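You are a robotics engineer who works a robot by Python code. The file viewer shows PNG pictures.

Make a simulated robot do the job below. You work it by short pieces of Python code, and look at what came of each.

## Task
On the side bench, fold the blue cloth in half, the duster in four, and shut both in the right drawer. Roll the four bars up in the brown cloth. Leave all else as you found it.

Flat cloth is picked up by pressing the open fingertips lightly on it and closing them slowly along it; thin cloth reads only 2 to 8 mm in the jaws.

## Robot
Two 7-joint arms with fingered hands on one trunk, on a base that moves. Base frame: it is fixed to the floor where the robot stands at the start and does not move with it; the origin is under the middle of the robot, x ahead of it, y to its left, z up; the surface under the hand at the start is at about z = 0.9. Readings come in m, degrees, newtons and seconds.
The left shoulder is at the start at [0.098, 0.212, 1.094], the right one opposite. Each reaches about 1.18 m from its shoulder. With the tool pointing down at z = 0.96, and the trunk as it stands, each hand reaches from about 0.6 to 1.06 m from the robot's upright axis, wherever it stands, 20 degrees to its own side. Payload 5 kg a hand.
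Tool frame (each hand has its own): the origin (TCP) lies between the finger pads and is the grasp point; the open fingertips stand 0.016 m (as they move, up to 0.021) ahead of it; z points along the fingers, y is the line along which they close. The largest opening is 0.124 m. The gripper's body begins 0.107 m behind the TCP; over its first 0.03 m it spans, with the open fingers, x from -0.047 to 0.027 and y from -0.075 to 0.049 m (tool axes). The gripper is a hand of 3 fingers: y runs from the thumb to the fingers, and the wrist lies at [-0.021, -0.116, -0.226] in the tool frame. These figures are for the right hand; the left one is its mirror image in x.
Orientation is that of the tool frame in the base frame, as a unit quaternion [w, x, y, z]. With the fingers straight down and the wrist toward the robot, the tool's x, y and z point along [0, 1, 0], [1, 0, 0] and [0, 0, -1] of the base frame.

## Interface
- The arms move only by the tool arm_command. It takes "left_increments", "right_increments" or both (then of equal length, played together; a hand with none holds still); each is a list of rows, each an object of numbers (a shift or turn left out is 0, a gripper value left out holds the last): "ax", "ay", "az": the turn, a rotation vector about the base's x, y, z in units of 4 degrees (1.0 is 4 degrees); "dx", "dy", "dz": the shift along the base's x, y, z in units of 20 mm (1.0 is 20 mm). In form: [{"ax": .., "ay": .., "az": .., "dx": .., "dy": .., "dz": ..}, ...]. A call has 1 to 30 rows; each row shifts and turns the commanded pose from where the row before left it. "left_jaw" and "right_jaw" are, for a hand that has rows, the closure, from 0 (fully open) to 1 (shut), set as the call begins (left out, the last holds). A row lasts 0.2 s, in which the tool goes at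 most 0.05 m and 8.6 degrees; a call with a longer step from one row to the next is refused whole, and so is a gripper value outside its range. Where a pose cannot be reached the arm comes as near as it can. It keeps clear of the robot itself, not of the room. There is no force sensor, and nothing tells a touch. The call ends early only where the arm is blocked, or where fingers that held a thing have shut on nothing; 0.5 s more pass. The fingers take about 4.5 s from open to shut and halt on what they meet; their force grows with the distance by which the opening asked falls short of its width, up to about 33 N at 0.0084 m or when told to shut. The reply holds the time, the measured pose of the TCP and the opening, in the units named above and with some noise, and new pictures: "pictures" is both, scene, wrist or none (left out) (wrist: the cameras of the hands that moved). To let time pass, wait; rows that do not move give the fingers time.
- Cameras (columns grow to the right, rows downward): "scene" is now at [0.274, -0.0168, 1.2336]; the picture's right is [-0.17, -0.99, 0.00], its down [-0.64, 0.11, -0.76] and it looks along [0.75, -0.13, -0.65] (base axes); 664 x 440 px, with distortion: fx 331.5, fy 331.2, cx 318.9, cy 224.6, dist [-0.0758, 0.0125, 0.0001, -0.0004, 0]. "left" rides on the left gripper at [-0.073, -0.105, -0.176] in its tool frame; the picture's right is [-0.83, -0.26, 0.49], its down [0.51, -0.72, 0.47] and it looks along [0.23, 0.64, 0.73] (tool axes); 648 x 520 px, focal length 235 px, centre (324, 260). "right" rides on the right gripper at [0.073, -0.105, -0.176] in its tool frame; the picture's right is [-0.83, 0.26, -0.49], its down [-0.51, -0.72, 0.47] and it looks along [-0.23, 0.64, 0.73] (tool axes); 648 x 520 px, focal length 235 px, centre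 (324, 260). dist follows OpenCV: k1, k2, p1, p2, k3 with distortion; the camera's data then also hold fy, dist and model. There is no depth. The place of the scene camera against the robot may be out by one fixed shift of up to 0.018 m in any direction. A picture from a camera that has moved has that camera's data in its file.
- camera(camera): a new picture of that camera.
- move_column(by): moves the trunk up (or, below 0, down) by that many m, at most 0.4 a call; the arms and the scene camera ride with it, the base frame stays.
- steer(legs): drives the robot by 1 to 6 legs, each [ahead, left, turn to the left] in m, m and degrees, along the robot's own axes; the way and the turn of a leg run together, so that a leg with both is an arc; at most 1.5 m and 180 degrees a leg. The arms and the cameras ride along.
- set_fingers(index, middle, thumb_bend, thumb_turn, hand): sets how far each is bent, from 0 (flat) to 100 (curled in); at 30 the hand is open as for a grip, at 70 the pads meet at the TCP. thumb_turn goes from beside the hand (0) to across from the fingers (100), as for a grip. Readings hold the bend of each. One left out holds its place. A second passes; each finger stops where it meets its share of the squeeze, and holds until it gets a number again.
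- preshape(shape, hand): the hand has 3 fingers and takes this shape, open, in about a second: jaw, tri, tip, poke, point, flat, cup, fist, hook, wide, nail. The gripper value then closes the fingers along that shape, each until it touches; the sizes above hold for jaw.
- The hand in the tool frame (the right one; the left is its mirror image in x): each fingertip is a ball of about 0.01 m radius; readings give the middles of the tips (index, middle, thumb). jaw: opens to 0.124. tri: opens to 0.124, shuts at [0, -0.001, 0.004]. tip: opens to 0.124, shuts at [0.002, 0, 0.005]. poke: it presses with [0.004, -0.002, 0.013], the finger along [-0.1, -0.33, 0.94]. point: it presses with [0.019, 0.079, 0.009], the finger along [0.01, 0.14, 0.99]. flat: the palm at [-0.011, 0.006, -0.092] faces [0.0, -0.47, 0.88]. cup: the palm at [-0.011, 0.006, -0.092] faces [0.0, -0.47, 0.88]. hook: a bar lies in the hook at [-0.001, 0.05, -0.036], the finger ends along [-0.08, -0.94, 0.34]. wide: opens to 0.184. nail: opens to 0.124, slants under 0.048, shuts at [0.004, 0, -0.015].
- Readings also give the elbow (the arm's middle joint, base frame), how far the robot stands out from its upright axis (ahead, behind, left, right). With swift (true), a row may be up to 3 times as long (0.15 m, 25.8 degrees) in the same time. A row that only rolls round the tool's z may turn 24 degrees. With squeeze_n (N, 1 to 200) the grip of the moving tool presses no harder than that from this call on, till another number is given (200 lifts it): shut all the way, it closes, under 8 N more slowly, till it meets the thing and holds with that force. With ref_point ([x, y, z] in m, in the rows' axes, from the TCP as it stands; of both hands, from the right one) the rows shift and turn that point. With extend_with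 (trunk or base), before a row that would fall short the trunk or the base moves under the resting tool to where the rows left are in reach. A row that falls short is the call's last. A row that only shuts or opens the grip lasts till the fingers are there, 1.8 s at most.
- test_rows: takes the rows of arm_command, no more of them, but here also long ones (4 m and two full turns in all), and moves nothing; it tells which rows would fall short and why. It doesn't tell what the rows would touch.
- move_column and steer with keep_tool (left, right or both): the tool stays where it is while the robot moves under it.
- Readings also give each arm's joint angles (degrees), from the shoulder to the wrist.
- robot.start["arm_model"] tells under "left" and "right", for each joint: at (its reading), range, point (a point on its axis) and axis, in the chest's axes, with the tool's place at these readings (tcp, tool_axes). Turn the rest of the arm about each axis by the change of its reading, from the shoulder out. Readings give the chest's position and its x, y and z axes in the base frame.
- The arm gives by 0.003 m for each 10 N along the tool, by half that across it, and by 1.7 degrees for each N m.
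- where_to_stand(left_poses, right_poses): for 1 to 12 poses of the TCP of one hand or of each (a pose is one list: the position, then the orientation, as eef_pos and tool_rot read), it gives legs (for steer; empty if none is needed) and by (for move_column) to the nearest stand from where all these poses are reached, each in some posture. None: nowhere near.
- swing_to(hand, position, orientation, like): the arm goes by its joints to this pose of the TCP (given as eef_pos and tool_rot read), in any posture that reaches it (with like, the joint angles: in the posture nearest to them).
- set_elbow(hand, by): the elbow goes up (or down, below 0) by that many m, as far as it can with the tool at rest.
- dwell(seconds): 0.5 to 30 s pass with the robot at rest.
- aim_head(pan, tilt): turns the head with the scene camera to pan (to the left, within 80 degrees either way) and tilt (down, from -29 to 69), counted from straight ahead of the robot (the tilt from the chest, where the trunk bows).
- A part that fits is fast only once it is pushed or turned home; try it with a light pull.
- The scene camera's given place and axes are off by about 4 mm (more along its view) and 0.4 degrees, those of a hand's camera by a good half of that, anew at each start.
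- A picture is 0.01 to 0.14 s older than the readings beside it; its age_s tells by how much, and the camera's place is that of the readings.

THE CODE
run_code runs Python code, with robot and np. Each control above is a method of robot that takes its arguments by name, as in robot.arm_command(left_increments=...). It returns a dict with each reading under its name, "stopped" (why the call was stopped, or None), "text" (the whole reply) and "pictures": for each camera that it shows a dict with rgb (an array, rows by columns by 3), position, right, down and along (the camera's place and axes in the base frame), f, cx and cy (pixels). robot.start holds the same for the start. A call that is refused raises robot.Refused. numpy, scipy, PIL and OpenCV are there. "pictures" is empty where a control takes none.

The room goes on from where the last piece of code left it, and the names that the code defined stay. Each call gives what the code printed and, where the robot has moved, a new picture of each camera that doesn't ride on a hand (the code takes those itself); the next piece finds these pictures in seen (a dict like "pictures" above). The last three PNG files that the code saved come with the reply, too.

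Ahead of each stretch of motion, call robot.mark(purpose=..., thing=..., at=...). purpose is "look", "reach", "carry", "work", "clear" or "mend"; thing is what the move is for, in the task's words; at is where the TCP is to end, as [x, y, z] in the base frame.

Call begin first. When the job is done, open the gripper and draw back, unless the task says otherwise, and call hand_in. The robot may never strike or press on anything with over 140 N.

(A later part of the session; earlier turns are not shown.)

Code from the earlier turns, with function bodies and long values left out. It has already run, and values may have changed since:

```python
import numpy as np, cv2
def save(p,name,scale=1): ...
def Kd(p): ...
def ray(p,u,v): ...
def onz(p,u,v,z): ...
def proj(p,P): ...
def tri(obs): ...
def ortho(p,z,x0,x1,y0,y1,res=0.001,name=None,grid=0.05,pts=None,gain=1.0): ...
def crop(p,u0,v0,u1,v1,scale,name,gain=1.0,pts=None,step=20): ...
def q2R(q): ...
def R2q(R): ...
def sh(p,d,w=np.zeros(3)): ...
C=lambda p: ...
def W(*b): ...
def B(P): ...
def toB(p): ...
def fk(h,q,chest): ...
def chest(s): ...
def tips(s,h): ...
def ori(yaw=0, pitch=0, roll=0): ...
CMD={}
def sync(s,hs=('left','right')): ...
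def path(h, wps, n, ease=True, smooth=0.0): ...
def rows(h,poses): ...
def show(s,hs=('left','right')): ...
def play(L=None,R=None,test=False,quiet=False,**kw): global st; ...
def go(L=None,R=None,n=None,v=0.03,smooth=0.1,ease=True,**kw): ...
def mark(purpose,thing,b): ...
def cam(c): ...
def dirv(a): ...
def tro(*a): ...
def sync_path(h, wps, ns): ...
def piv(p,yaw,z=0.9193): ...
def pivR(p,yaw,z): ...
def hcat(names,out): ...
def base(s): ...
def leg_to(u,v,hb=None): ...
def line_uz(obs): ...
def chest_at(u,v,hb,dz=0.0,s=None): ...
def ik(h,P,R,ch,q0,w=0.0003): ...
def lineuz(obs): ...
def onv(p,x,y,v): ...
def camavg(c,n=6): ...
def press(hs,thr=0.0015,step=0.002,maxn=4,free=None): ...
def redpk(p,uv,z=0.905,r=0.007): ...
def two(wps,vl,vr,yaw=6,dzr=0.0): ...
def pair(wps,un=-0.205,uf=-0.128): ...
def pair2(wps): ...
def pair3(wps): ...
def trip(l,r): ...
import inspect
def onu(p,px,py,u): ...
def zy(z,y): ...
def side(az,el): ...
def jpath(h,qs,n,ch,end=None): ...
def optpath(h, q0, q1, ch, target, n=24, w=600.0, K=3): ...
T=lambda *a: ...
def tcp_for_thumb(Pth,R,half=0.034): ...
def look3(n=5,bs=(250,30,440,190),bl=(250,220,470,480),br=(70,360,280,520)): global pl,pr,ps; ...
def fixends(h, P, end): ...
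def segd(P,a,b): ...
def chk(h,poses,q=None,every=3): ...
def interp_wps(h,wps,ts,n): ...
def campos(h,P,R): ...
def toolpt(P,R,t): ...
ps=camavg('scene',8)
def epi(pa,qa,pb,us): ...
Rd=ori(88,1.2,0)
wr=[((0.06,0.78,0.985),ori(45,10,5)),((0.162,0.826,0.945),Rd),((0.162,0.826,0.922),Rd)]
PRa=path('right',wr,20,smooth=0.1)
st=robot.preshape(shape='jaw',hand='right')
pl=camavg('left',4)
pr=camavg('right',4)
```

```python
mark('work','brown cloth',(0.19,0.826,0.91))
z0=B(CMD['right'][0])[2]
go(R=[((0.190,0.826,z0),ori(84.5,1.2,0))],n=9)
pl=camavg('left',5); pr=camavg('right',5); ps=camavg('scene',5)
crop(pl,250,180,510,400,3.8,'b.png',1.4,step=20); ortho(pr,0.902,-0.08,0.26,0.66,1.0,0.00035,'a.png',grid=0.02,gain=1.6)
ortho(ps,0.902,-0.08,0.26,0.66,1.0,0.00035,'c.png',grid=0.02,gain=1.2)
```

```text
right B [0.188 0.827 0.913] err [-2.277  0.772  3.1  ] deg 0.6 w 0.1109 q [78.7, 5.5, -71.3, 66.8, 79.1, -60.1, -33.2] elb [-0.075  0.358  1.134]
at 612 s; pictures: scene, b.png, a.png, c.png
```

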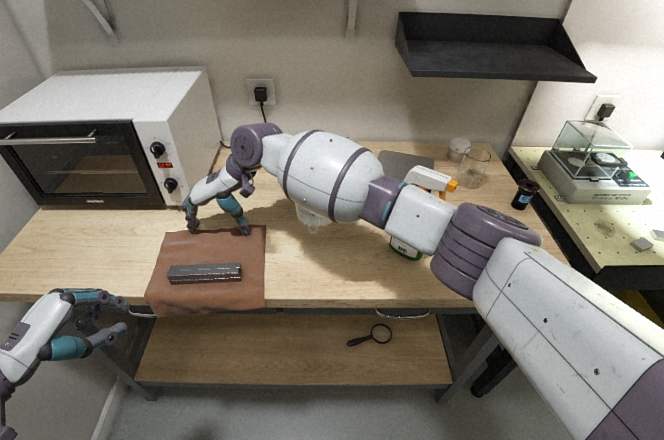

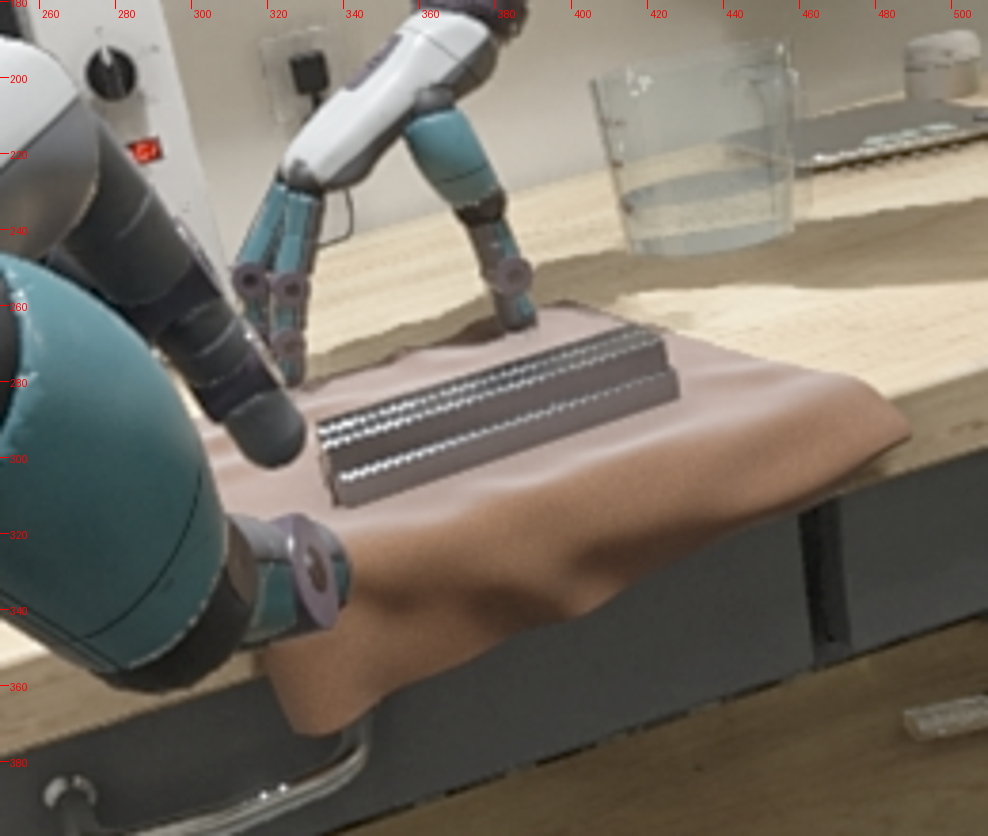

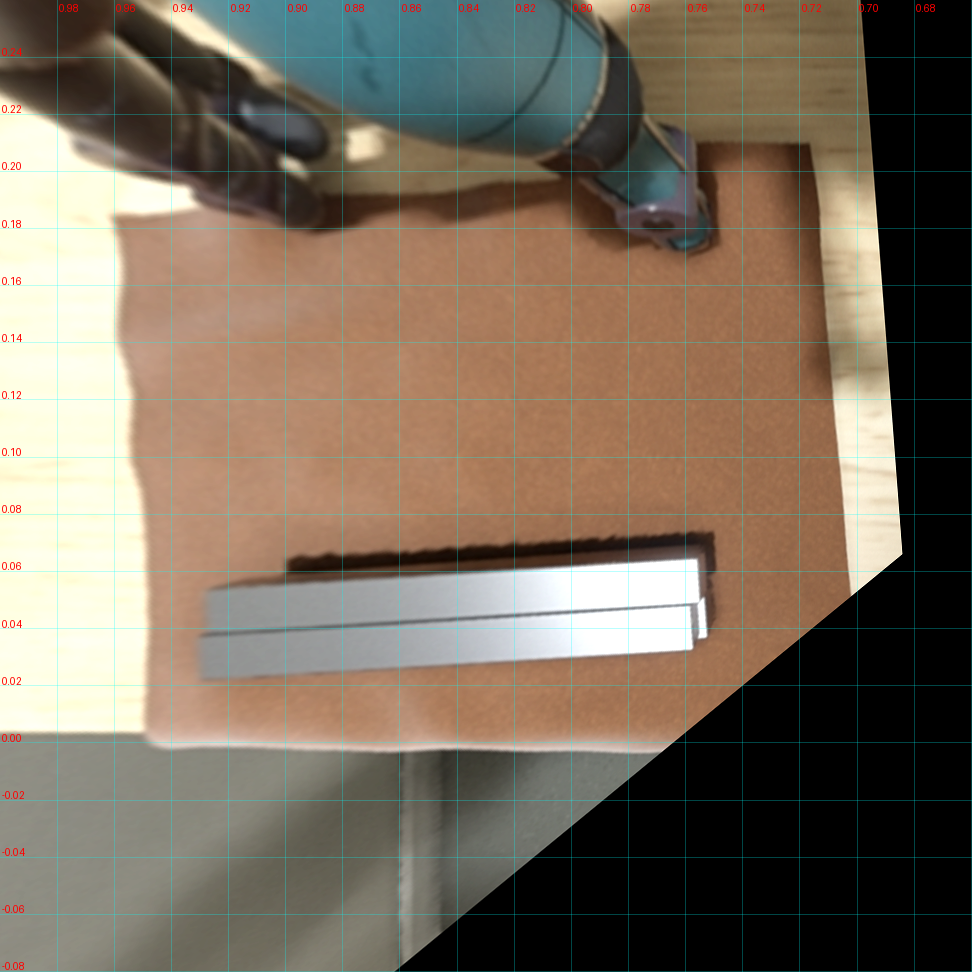

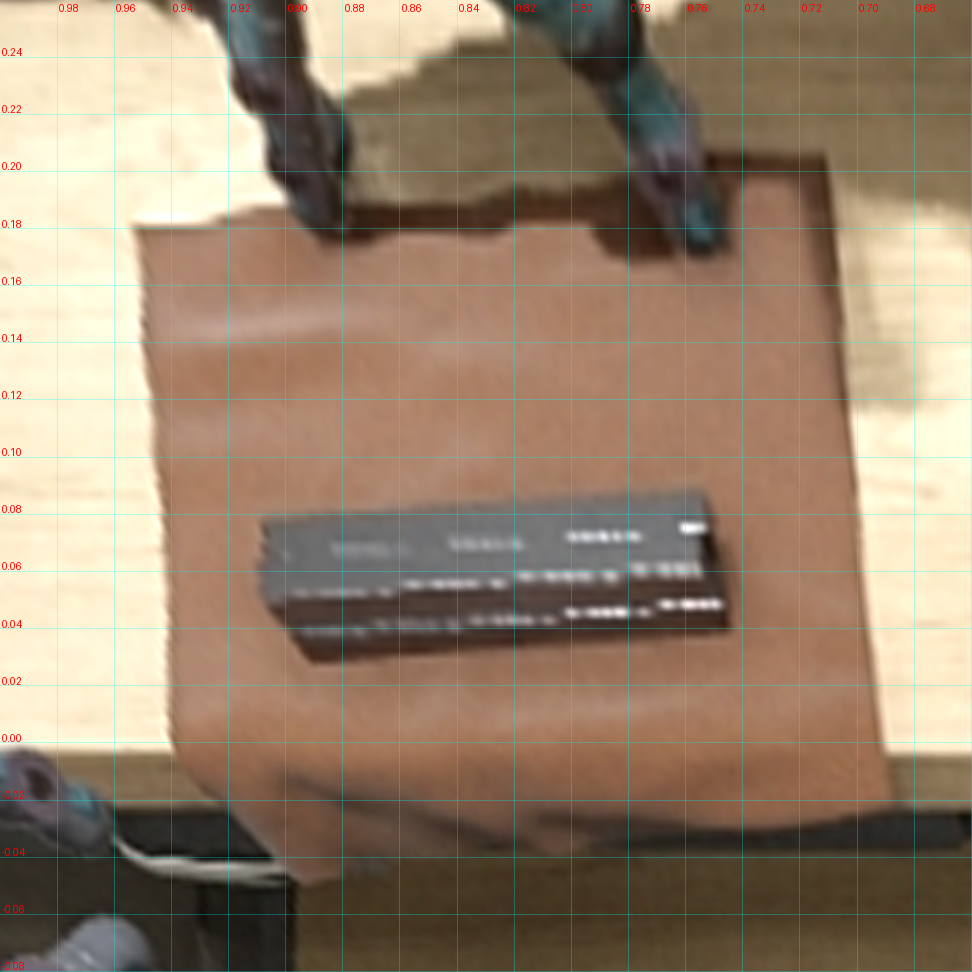

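```python
Rd=ori(86,-2.5,0)
mark('mend','brown cloth',(0.135,0.826,0.912))
go(R=[((0.186,0.826,0.932),ori(85,0,0)),((0.14,0.826,0.932),Rd),((0.135,0.826,0.916),Rd)],n=9,smooth=0.1)
press(['right'],free={'right':0.0},thr=0.0042,step=0.002,maxn=4)
print([B(t) for t in tips(st,'right')])
mark('work','brown cloth',(0.178,0.826,0.91))
z0=B(CMD['right'][0])[2]
go(R=[((0.178,0.824,z0),Rd)],n=11)
print([B(t) for t in tips(st,'right')])
pl=camavg('left',5); pr=camavg('right',5); ps=camavg('scene',5)
crop(pl,250,180,510,400,3.8,'b.png',1.4,step=20); ortho(pr,0.902,-0.08,0.26,0.66,1.0,0.00035,'a.png',grid=0.02,gain=1.6)
ortho(ps,0.902,-0.08,0.26,0.66,1.0,0.00035,'c.png',grid=0.02,gain=1.2)
```

```text
right B [0.135 0.827 0.917] err [-0.394  0.63   1.   ] deg 0.6 w 0.1148 q [78.3, 8.2, -74.1, 76.7, 75.3, -61.9, -25.4] elb [-0.078  0.336  1.132]
right B [0.135 0.827 0.916] err [-0.476  0.514  2.2  ] deg 0.9 w 0.1144 q [78.1, 8.2, -74.0, 76.7, 75.3, -61.6, -25.5] elb [-0.079  0.336  1.13 ]
right B [0.135 0.826 0.915] err [-0.097  0.071  3.5  ] deg 1.0 w 0.1144 q [78.0, 8.2, -73.9, 76.5, 75.7, -61.6, -26.2] elb [-0.079  0.336  1.13 ]
right B [0.135 0.827 0.915] err [-0.098  0.68   5.2  ] deg 1.4 w 0.1142 q [77.8, 8.3, -73.8, 76.6, 75.5, -61.2, -26.3] elb [-0.08   0.334  1.128]
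[array([0.132, 0.894, 0.909]), array([0.156, 0.892, 0.91 ]), array([0.13 , 0.759, 0.912])]
right B [0.175 0.826 0.915] err [-2.572  1.711  5.1  ] deg 1.5 w 0.1138 q [78.8, 5.4, -71.9, 67.9, 78.7, -62.2, -33.5] elb [-0.074  0.359  1.136]
[array([0.172, 0.893, 0.909]), array([0.195, 0.891, 0.91 ]), array([0.171, 0.758, 0.912])]
at 619 s; pictures: scene, b.png, a.png, c.png
```

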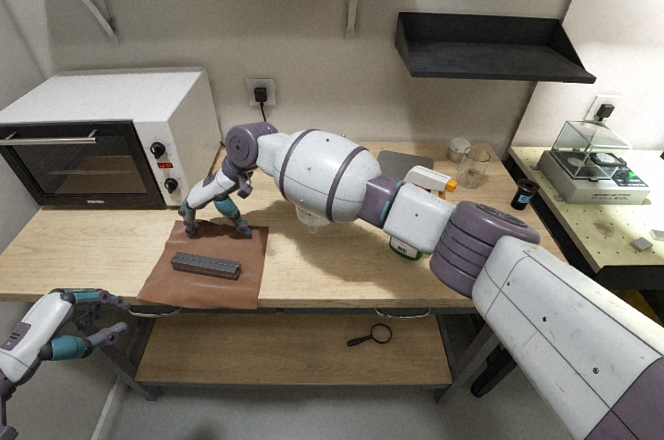

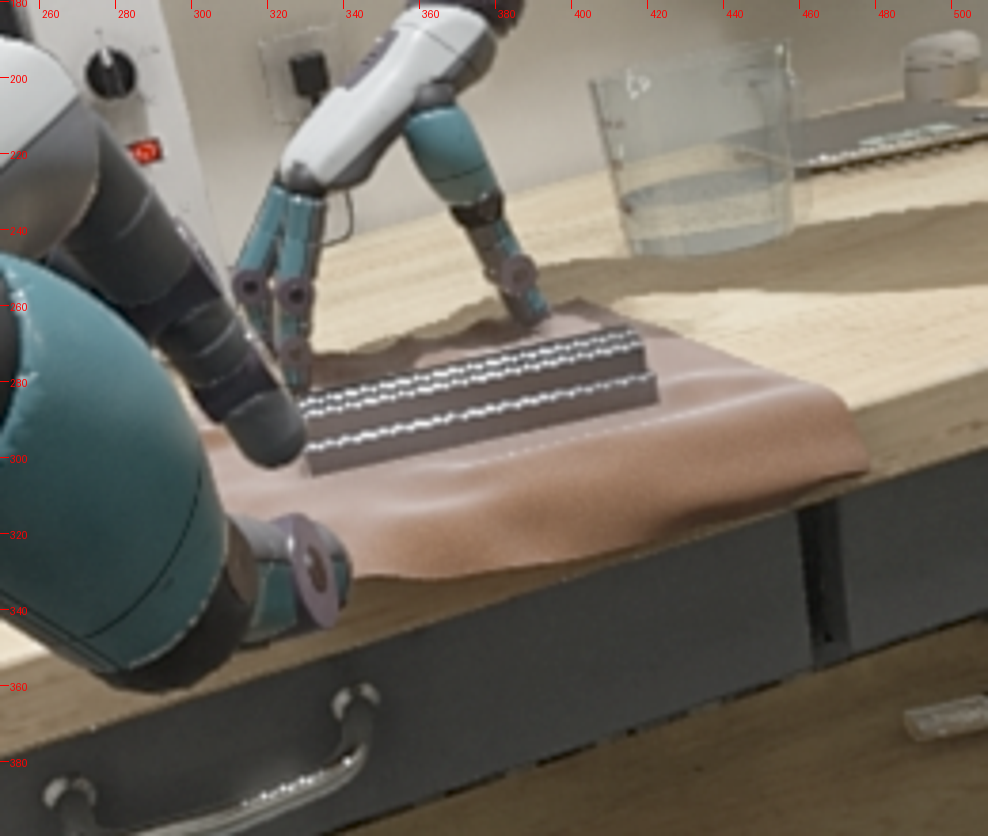

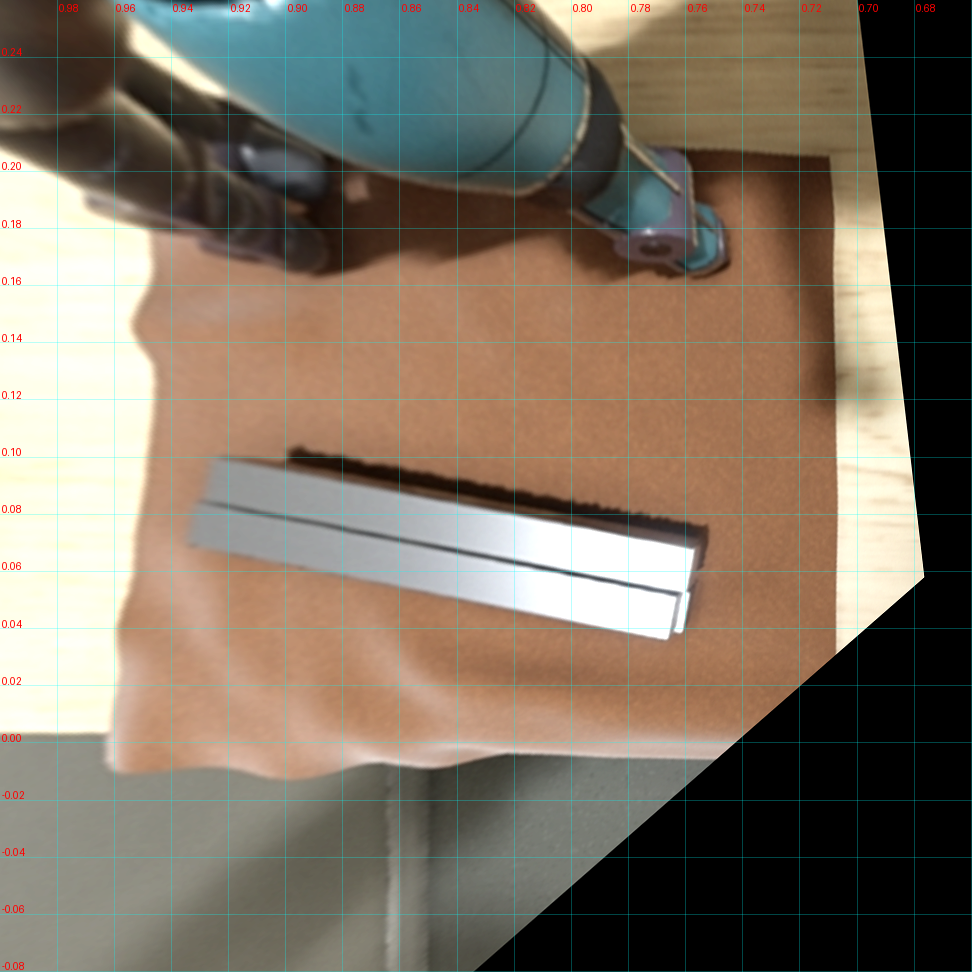

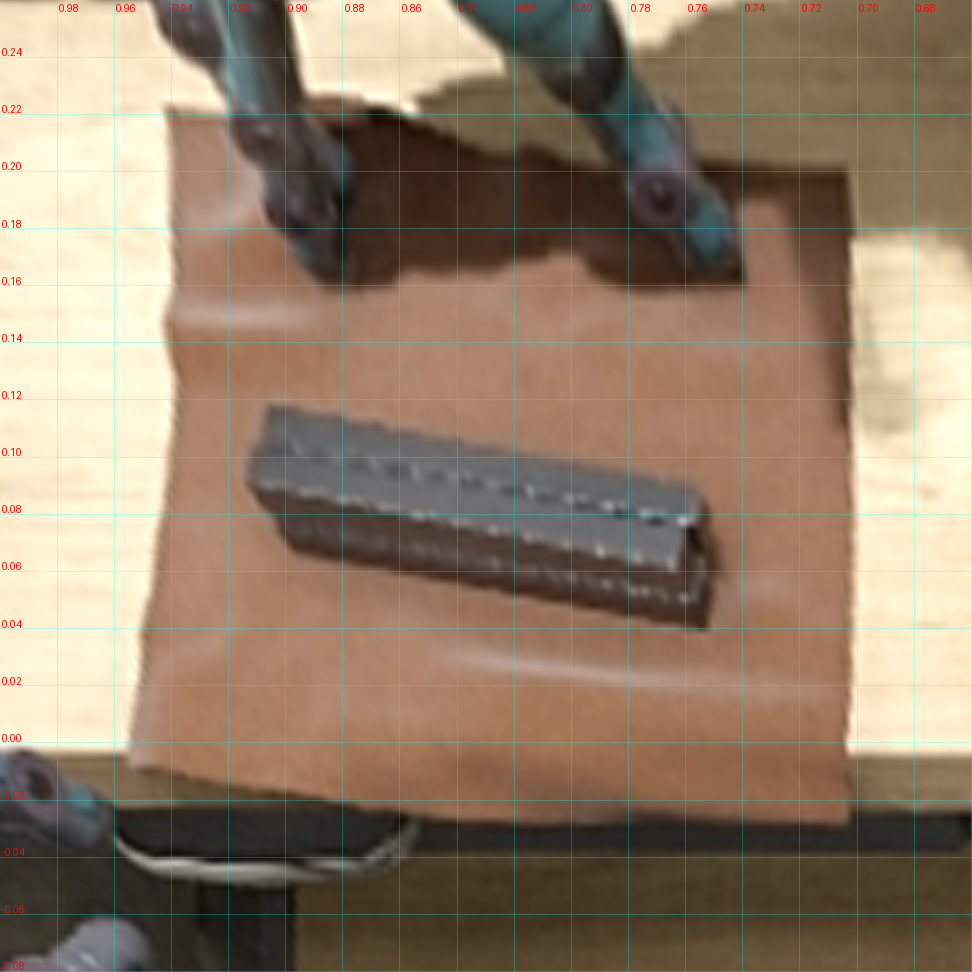

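```python
Rd=ori(86,4.5,0)
go(R=[((0.176,0.825,0.9135),Rd)],n=3)
press(['right'],free={'right':0.0},thr=0.004,step=0.002,maxn=3)
print([B(t) for t in tips(st,'right')])
z0=B(CMD['right'][0])[2]
mark('work','brown cloth',(0.19,0.826,0.91))
go(R=[((0.1875,0.826,z0),ori(94,4.5,0))],n=7)
print([B(t) for t in tips(st,'right')])
pl=camavg('left',5); pr=camavg('right',5); ps=camavg('scene',5)
crop(pl,250,180,510,400,3.8,'b.png',1.4,step=20); ortho(pr,0.902,-0.08,0.26,0.66,1.0,0.00035,'a.png',grid=0.02,gain=1.6)
ortho(ps,0.902,-0.08,0.26,0.66,1.0,0.00035,'c.png',grid=0.02,gain=1.2)
```

```text
right B [0.175 0.825 0.917] err [-0.735 -0.128  3.5  ] deg 0.7 w 0.1154 q [76.6, 7.3, -69.6, 70.1, 79.9, -59.2, -35.4] elb [-0.082  0.343  1.122]
right B [0.175 0.825 0.916] err [-0.883  0.151  4.8  ] deg 1.0 w 0.1148 q [76.7, 7.1, -69.8, 69.9, 79.7, -59.3, -35.2] elb [-0.082  0.344  1.122]
[array([0.172, 0.892, 0.916]), array([0.196, 0.891, 0.915]), array([0.172, 0.757, 0.91 ])]
right B [0.185 0.826 0.916] err [-2.998  0.025  4.7  ] deg 1.3 w 0.1135 q [78.3, 4.5, -69.3, 63.2, 86.4, -63.1, -47.0] elb [-0.076  0.365  1.133]
[array([0.173, 0.892, 0.916]), array([0.196, 0.894, 0.915]), array([0.188, 0.759, 0.908])]
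at 623 s; pictures: scene, b.png, a.png, c.png
```

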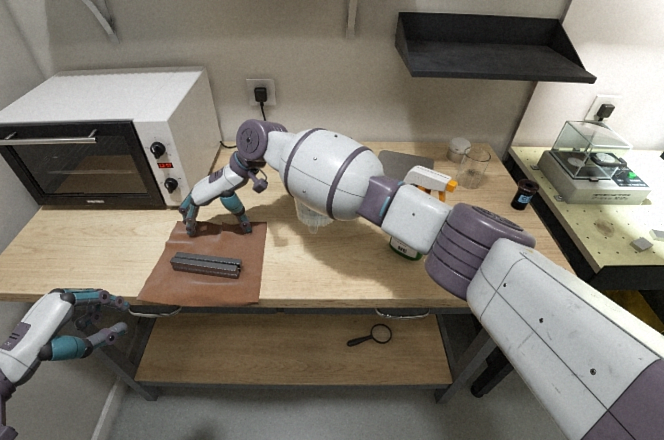

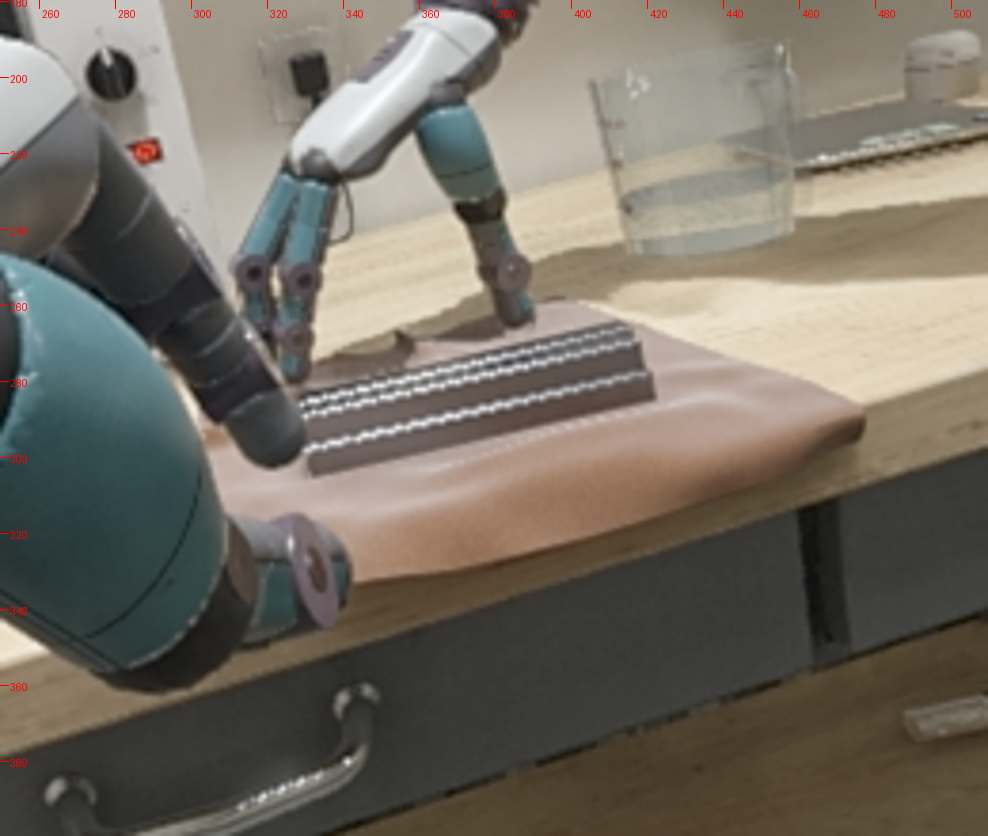

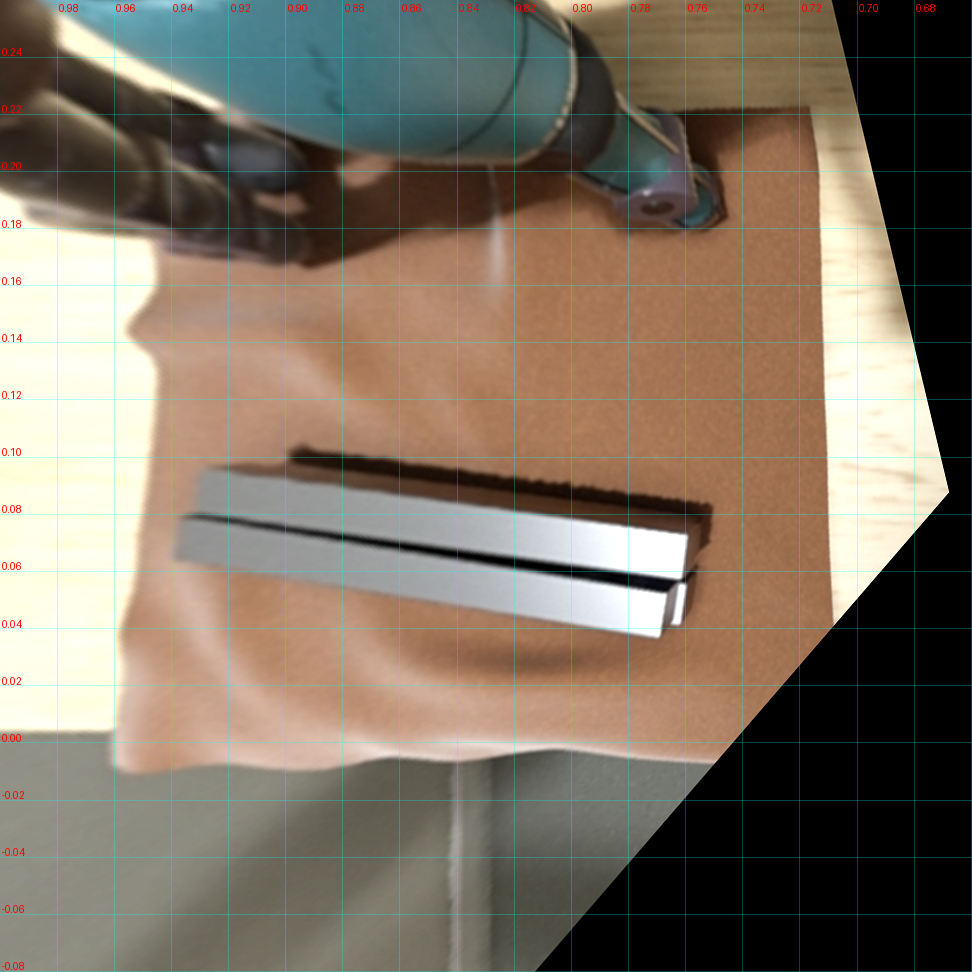

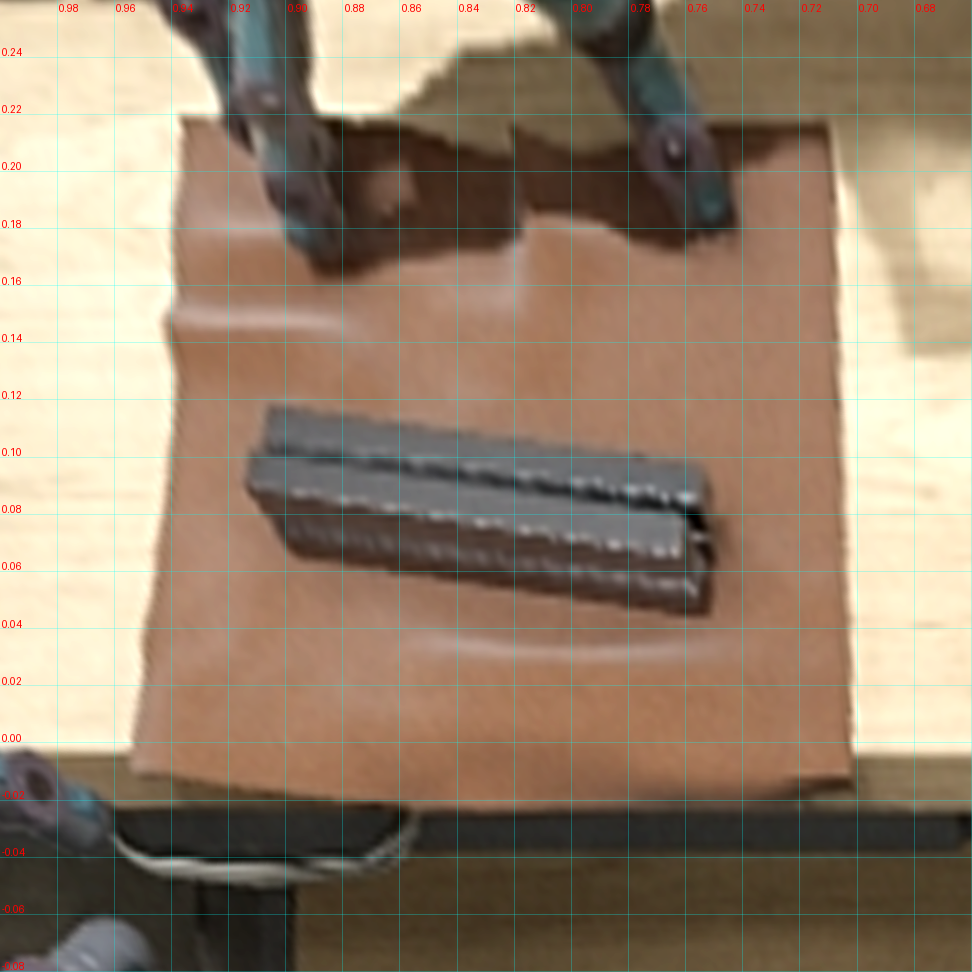

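```python
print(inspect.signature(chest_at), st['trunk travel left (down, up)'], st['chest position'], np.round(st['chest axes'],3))
seqL=[((-0.05,0.925,0.885),ori(0,65,-20)),((0.0,0.925,0.90),ori(0,65,-20)),((0.03,0.925,0.95),ori(-4,45,-20)),((0.07,0.92,0.965),ori(-8,20,-20)),((0.12,0.915,0.93),ori(-8,-5,-20))]
seqR=[((-0.05,0.725,0.885),ori(0,65,20)),((0.0,0.725,0.90),ori(0,65,20)),((0.02,0.725,0.95),ori(-4,45,20)),((0.05,0.72,0.965),ori(-8,20,20)),((0.095,0.715,0.93),ori(-8,-5,20))]
c0=chest(st); print([np.round(x,3) for x in c0])
for du,dzz in ((-0.09,0),(-0.09,-0.15),(-0.09,-0.24)):
    c=(np.array(c0[0])+ (W(du,0,dzz)-W(0,0,0)),c0[1])
    print('du',du,'dz',dzz)
    for h,seq,q0 in (('left',seqL,[10,35,-20,115,0,-20,60.]),('right',seqR,[20,20,-50,115,-50,-40,80.])):
        q=np.array(q0)
        for P,R in seq:
            q,e,pts=ik(h,np.array(P),R,c,q); print('  ',h[0],np.round(q),round(e,4),pts[3])
```

```text
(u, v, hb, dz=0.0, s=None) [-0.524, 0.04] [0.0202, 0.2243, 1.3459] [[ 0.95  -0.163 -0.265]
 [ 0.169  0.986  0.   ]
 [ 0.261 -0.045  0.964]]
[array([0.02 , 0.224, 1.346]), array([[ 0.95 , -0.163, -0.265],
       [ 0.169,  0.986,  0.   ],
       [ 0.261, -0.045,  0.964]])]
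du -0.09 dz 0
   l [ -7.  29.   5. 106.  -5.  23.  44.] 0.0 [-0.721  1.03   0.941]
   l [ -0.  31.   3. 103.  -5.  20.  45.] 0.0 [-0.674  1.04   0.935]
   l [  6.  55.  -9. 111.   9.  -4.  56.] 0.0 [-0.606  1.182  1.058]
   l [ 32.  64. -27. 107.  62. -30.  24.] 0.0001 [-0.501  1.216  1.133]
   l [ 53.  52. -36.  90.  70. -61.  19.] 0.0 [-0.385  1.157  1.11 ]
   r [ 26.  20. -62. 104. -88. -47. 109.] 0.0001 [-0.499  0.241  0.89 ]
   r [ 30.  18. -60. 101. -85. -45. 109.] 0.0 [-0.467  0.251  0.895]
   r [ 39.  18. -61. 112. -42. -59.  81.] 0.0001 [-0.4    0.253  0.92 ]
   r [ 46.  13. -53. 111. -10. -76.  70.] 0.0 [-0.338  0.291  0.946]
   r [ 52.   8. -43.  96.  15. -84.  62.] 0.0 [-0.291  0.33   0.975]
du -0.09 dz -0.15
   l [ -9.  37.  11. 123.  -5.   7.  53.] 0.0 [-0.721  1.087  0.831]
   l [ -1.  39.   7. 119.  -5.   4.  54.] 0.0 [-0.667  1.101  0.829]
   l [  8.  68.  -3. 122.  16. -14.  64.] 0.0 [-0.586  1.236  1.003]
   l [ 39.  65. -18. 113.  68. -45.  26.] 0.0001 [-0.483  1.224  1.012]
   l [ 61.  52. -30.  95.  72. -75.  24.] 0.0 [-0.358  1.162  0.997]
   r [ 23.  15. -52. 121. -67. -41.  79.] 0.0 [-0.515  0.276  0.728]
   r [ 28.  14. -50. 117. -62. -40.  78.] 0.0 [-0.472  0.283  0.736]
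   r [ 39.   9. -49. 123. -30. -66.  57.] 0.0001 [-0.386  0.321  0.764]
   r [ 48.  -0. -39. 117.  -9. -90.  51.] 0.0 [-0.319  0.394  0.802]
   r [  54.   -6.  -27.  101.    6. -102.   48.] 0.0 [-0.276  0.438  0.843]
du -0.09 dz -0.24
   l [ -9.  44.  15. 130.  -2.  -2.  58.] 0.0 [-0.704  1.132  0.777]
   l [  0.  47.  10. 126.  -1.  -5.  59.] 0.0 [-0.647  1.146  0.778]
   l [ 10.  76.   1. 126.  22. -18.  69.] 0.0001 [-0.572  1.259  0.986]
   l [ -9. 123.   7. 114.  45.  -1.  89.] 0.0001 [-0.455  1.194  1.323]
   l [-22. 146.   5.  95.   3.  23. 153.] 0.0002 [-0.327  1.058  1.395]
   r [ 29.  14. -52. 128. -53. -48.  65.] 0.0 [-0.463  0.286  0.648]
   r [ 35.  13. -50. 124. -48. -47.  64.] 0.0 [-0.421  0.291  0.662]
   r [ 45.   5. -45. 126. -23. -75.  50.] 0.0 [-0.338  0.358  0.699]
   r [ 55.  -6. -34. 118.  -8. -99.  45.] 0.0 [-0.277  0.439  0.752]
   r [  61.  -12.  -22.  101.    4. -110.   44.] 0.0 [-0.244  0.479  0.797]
at 623 s; pictures: none, as the robot has not moved
```

```python
for du,dzz in ((-0.08,0),(-0.08,-0.12)):
  c=(np.array(c0[0])+ (W(du,0,dzz)-W(0,0,0)),c0[1])
  for yaw,roll in ((0,0),(10,0),(5,8)):
    print('du',du,'dz',dzz,'yaw',yaw,'roll',roll)
    q=np.array([10,55,-30,120,-60,-30,120.])
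    for P,p in (((-0.05,0.915,0.885),65),((0.0,0.915,0.90),65),((0.03,0.915,0.95),45),((0.07,0.91,0.965),20),((0.12,0.905,0.93),-5)):
        q,e,pts=ik('left',np.array(P),ori(yaw,p,roll),c,q); print('  ',np.round(q),round(e,4),pts[3])
```

```text
du -0.08 dz 0 yaw 0 roll 0
   [  1.  56. -31. 114. -89. -51. 129.] 0.0 [-0.626  1.18   1.058]
   [  7.  54. -31. 111. -86. -47. 127.] 0.0 [-0.598  1.17   1.042]
   [ 23.  67. -40. 122. -37. -45.  98.] 0.0001 [-0.531  1.224  1.135]
   [ 47.  66. -48. 119.  17. -52.  63.] 0.0001 [-0.452  1.219  1.165]
   [ 61.  53. -51.  99.  46. -69.  39.] 0.0 [-0.351  1.16   1.141]
du -0.08 dz 0 yaw 10 roll 0
   [  0.  49. -29. 115. -84. -55. 117.] 0.0 [-0.642  1.142  1.015]
   [  6.  47. -29. 113. -80. -52. 114.] 0.0 [-0.609  1.132  1.001]
   [ 20.  58. -34. 123. -34. -56.  88.] 0.0001 [-0.538  1.19   1.075]
   [ 39.  58. -37. 120.  11. -65.  63.] 0.0001 [-0.451  1.188  1.104]
   [ 54.  48. -39. 100.  37. -79.  44.] 0.0 [-0.355  1.131  1.091]
du -0.08 dz 0 yaw 5 roll 8
   [  1.  47. -29. 115. -84. -56. 112.] 0.0 [-0.642  1.135  1.007]
   [  7.  46. -29. 113. -80. -53. 109.] 0.0 [-0.609  1.125  0.994]
   [ 20.  57. -34. 124. -34. -58.  81.] 0.0001 [-0.536  1.182  1.064]
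   [ 40.  56. -37. 120.   9. -69.  55.] 0.0001 [-0.443  1.177  1.091]
   [ 54.  45. -39. 100.  32. -83.  37.] 0.0 [-0.344  1.116  1.083]
du -0.08 dz -0.12 yaw 0 roll 0
   [ -4.  62. -20. 128. -74. -49. 117.] 0.0 [-0.632  1.211  0.987]
   [  5.  60. -22. 125. -68. -45. 113.] 0.0 [-0.601  1.201  0.966]
   [ 25.  72. -30. 131. -18. -48.  86.] 0.0001 [-0.529  1.243  1.063]
   [ 50.  66. -36. 124.  31. -63.  53.] 0.0001 [-0.442  1.222  1.059]
   [ 65.  52. -41. 103.  50. -82.  36.] 0.0 [-0.332  1.156  1.038]
du -0.08 dz -0.12 yaw 10 roll 0
   [ -1.  55. -22. 130. -69. -55. 104.] 0.0 [-0.637  1.177  0.936]
   [  7.  53. -23. 126. -63. -53. 100.] 0.0 [-0.6    1.167  0.919]
   [ 24.  62. -27. 133. -18. -61.  78.] 0.0001 [-0.52   1.21   0.992]
   [ 46.  58. -29. 125.  22. -76.  56.] 0.0001 [-0.424  1.189  1.003]
   [ 60.  47. -33. 104.  41. -91.  41.] 0.0 [-0.325  1.127  0.997]
du -0.08 dz -0.12 yaw 5 roll 8
   [ -0.  54. -23. 130. -69. -57.  98.] 0.0 [-0.634  1.172  0.928]
   [  8.  52. -24. 127. -63. -54.  94.] 0.0 [-0.596  1.161  0.912]
   [ 25.  61. -27. 133. -19. -64.  71.] 0.0001 [-0.514  1.203  0.981]
   [ 47.  56. -30. 125.  20. -80.  48.] 0.0001 [-0.412  1.178  0.993]
   [ 61.  44. -34. 104.  37. -94.  33.] 0.0 [-0.313  1.114  0.993]
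at 623 s; pictures: none, as the robot has not moved
```

```python
mark('clear','brown cloth',(0.04,0.74,0.97))
wr=[((0.183,0.826,0.955),ori(88,5,0)),((0.11,0.78,0.985),ori(50,15,8)),((0.03,0.735,0.97),ori(8,35,14))]
wl=[((-0.02,0.92,0.96),ori(6,40,0))]
go(L=wl,R=wr,n=22,test=True)
go(L=wl,R=wr,n=22,right_jaw=0.68)
st=robot.preshape(shape='jaw',hand='left')
st=robot.steer(legs=[leg_to(-0.62,0.585,0)]); sync(st); show(st); print(base(st),st['stopped'])
ch=chest(st)
wl=[((-0.065,0.92,0.89),ori(3,64,0))]; wr=[((-0.065,0.73,0.89),ori(0,64,14))]
go(L=wl,R=wr,n=12,test=True)
```

```text
every row is in reach
left fingertips at the last pose, as now bent (base frame): [[0.596, 0.468, 0.966], [0.539, 0.486, 0.999], [0.567, 0.472, 0.943]]
right fingertips at the last pose, as now bent (base frame): [[0.652, 0.289, 1.006], [0.655, 0.266, 1.001], [0.543, 0.284, 0.928]]
left B [-0.019  0.919  0.959] err [ 1.492 -0.964 -0.8  ] deg 0.3 w 0.0155 q [4.6, 75.6, -32.6, 137.9, -36.8, -61.4, 100.7] elb [-0.501  1.253  1.199]
right B [0.029 0.735 0.97 ] err [-1.095 -0.141 -0.3  ] deg 0.3 w 0.0395 q [34.7, 17.7, -57.5, 124.1, -24.5, -64.8, 60.4] elb [-0.337  0.253  0.908]
left B [-0.089  0.92   0.958] err [0. 0. 0.] deg 0.0 w 0.118 q [4.7, 75.6, -32.5, 138.0, -36.6, -61.4, 100.7] elb [-0.572  1.255  1.2  ]
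right B [-0.042  0.736  0.969] err [0. 0. 0.] deg 0.0 w 0.0395 q [34.7, 17.7, -57.5, 124.1, -24.5, -64.8, 60.4] elb [-0.409  0.255  0.908]
(np.float64(-0.6151356034884818), np.float64(0.5855928955519023), -0.3200000000000003) None
every row is in reach
left fingertips at the last pose, as now bent (base frame): [[0.564, 0.468, 0.948], [0.569, 0.491, 0.953], [0.502, 0.483, 0.825]]
right fingertips at the last pose, as now bent (base frame): [[0.517, 0.3, 0.916], [0.519, 0.275, 0.915], [0.491, 0.296, 0.862]]
at 630 s; pictures: scene
```

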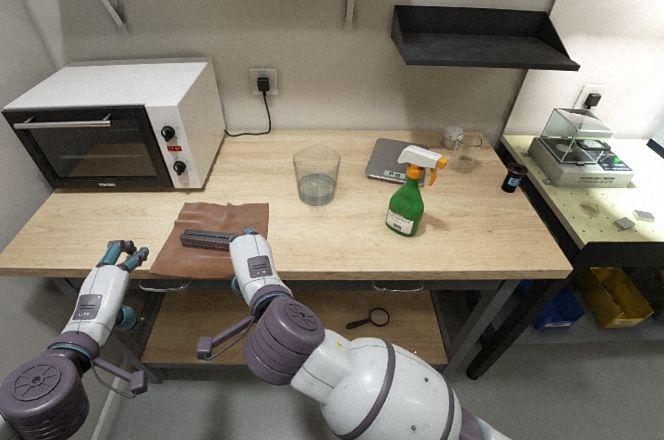

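```python
mark('reach','brown cloth',wr[0][0])
go(L=wl,R=wr,n=14,left_jaw=0.68)
pl=camavg('left',6); pr=camavg('right',6); ps=camavg('scene',4)
crop(pl,250,200,560,420,3.2,'a.png',1.6,step=20); crop(pr,90,200,400,420,3.2,'b.png',2.4,step=20); crop(ps,120,180,290,300,6,'c.png',1.3,step=10)
print([B(t) for t in tips(st,'left')],[B(t) for t in tips(st,'right')])
```

```text
left B [-0.066  0.92   0.891] err [-0.873 -0.337  0.6  ] deg 0.2 w 0.0388 q [2.0, 59.9, -36.5, 117.6, -83.8, -58.8, 125.1] elb [-0.609  1.2    1.082]
right B [-0.066  0.73   0.891] err [-1.339  0.142  0.8  ] deg 0.2 w 0.0395 q [21.3, 17.0, -61.8, 107.3, -87.8, -51.7, 99.2] elb [-0.517  0.264  0.878]
[array([-0.048,  0.913,  0.915]), array([-0.049,  0.937,  0.914]), array([-0.077,  0.919,  0.861])] [array([-0.051,  0.739,  0.916]), array([-0.046,  0.715,  0.914]), array([-0.076,  0.731,  0.862])]
at 633 s; pictures: scene, a.png, b.png, c.png
```

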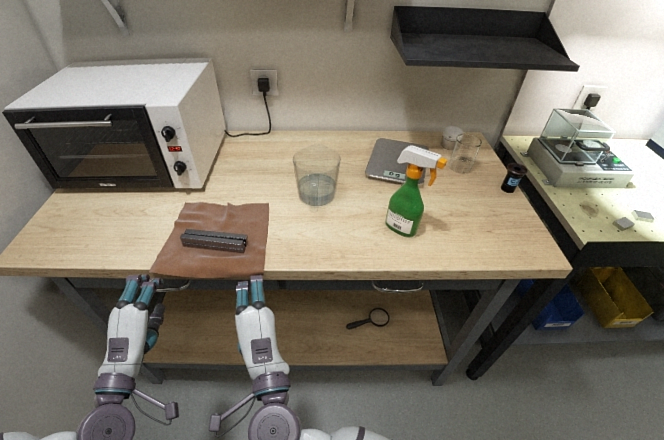

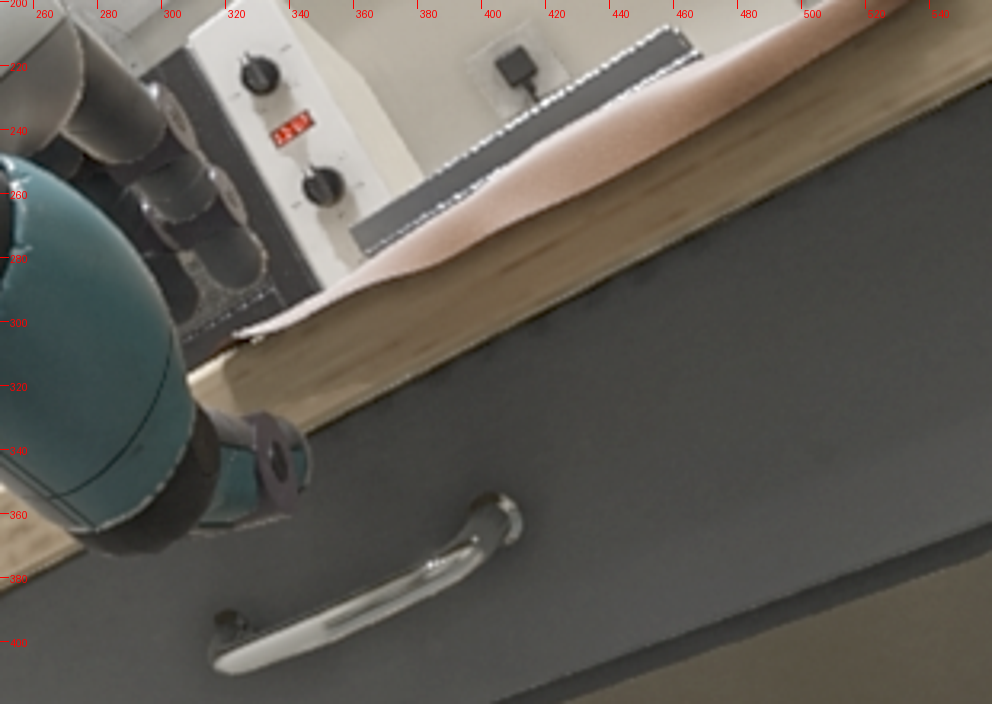

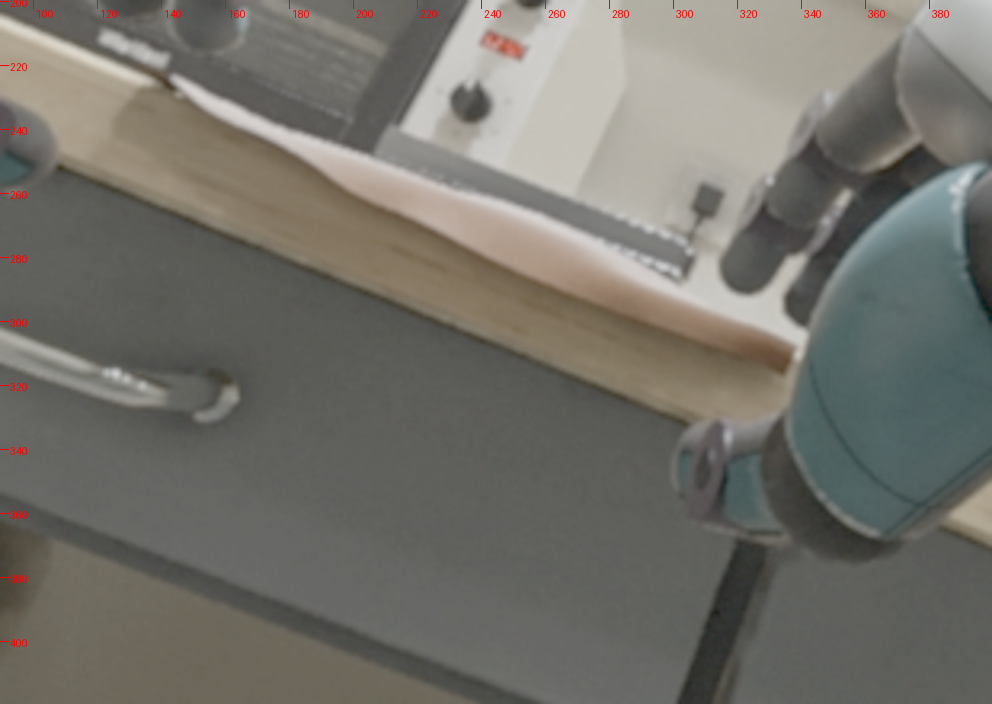

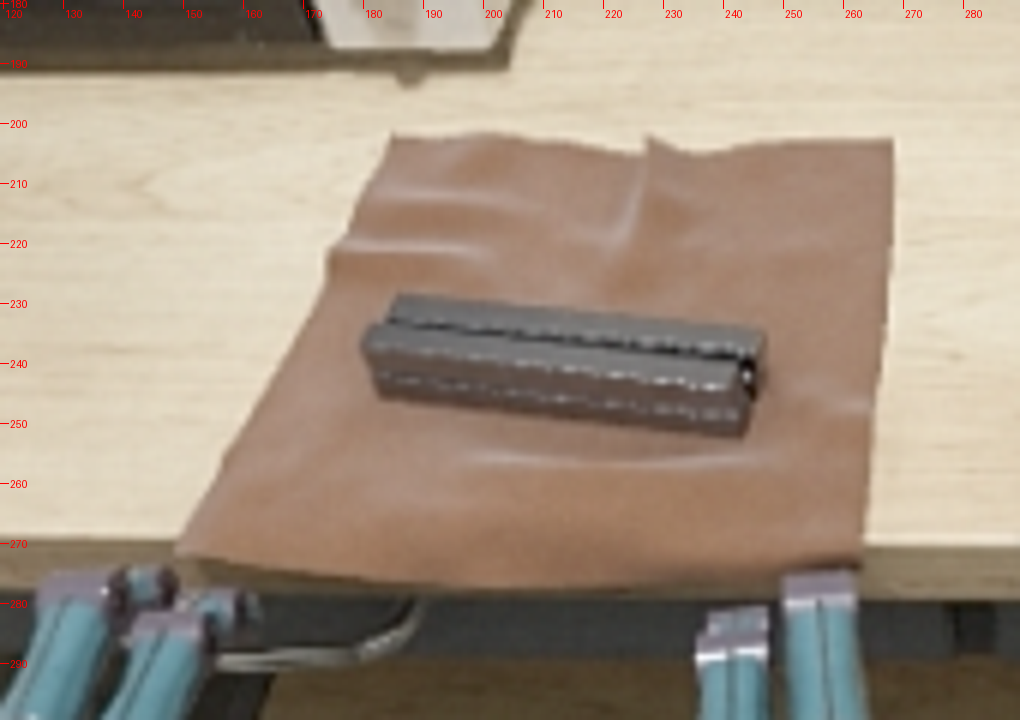

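```python
print('edge scene',onz(ps,145,269.5,0.9),onz(ps,270,270.5,0.9))
print('left corner',T((pl,322.5,304),(pr,143,224),(ps,148.5,271.8)))
for q in [(345,296.5),(365,289),(385,283)]:
    P=onu(pl,*q,-0.016); print('L hem',P,'scene',proj(ps,P))
for q in [(300,303),(320,309),(335,316)]:
    P=onu(pr,*q,-0.016); print('R hem',P,'scene',proj(ps,P))
print('bench top edge L',onu(pl,312,315,0.0),'bottom',onu(pl,360,327,0.0)); print('R',onu(pr,130,219,0.0),onu(pr,280,322,0.0))
print('edge u from two cams',T((pl,318,312),(pr,139,223)))
print('handle',T((pl,403,360),(pr,157,323)),onu(pl,350,395,-0.03))
ortho(ps,0.897,-0.05,0.03,0.68,0.98,0.0003,'a.png',grid=0.01,gain=1.3)
print('stack',[onz(ps,*q,0.928) for q in [(180,237),(185.5,228.5),(242,243.7),(246.5,234)]])
```

```text
edge scene [-0.004  0.964  0.9  ] [-0.004  0.687  0.9  ]
left corner (array([-0.012,  0.945,  0.904]), [0.006, 0.0022, 0.0056])
L hem [-0.016  0.911  0.895] scene [167.441 275.487]
L hem [-0.016  0.887  0.892] scene [178.434 276.511]
L hem [-0.016  0.866  0.887] scene [188.621 277.825]
R hem [-0.016  0.753  0.89 ] scene [239.719 277.609]
R hem [-0.016  0.73   0.892] scene [250.186 277.129]
R hem [-0.016  0.711  0.891] scene [258.76  277.456]
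bench top edge L [0.    0.964 0.896] bottom [0.    0.917 0.859]
R [0.    0.968 0.907] [0.    0.765 0.862]
edge u from two cams (array([-0.011,  0.95 ,  0.9  ]), [0.0053, 0.0053])
handle (array([0.022, 0.896, 0.808]), [0.0029, 0.0029]) [-0.03   0.95   0.807]
stack [array([0.068, 0.897, 0.928]), array([0.095, 0.892, 0.928]), array([0.048, 0.752, 0.928]), array([0.078, 0.746, 0.928])]
at 633 s; pictures: a.png
```

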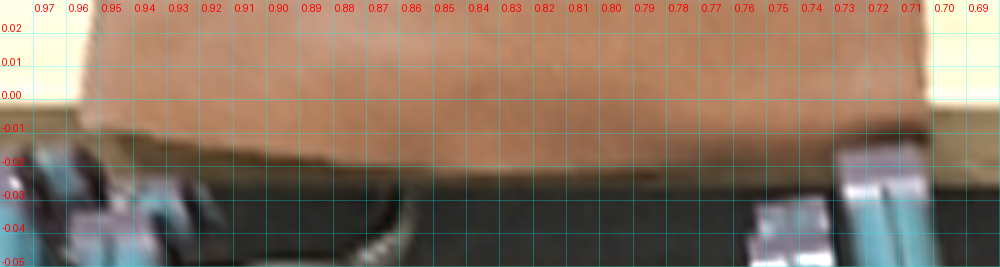

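```python
RL=ori(2,64,0); RR=ori(0,64,10)
mark('reach','brown cloth',(-0.004,0.728,0.897))
go(L=[((-0.02,0.92,0.898),RL),((-0.005,0.92,0.898),RL)],R=[((-0.02,0.728,0.898),RR),((-0.005,0.728,0.898),RR)],n=9,left_jaw=0.74,right_jaw=0.74)
print([B(t) for t in tips(st,'left')],[B(t) for t in tips(st,'right')])
pl=camavg('left',5); pr=camavg('right',5); ps=camavg('scene',4)
crop(pl,270,240,400,380,7,'a.png',1.8,step=10); crop(pr,250,240,380,380,7,'b.png',2.6,step=10); crop(ps,120,180,290,300,6,'c.png',1.3,step=10)
```

```text
left B [-0.006  0.92   0.899] err [-0.901  0.049  1.   ] deg 0.3 w 0.0309 q [9.2, 57.5, -36.7, 113.3, -81.5, -53.1, 124.9] elb [-0.579  1.188  1.064]
right B [-0.007  0.728  0.899] err [-1.542 -0.037  1.2  ] deg 0.3 w 0.0342 q [25.1, 13.6, -58.8, 103.0, -84.3, -51.6, 95.8] elb [-0.484  0.291  0.878]
[array([0.009, 0.911, 0.919]), array([0.01 , 0.936, 0.92 ]), array([-0.014,  0.92 ,  0.873])] [array([0.007, 0.738, 0.921]), array([0.011, 0.714, 0.919]), array([-0.016,  0.729,  0.874])]
at 636 s; pictures: scene, a.png, b.png, c.png
```

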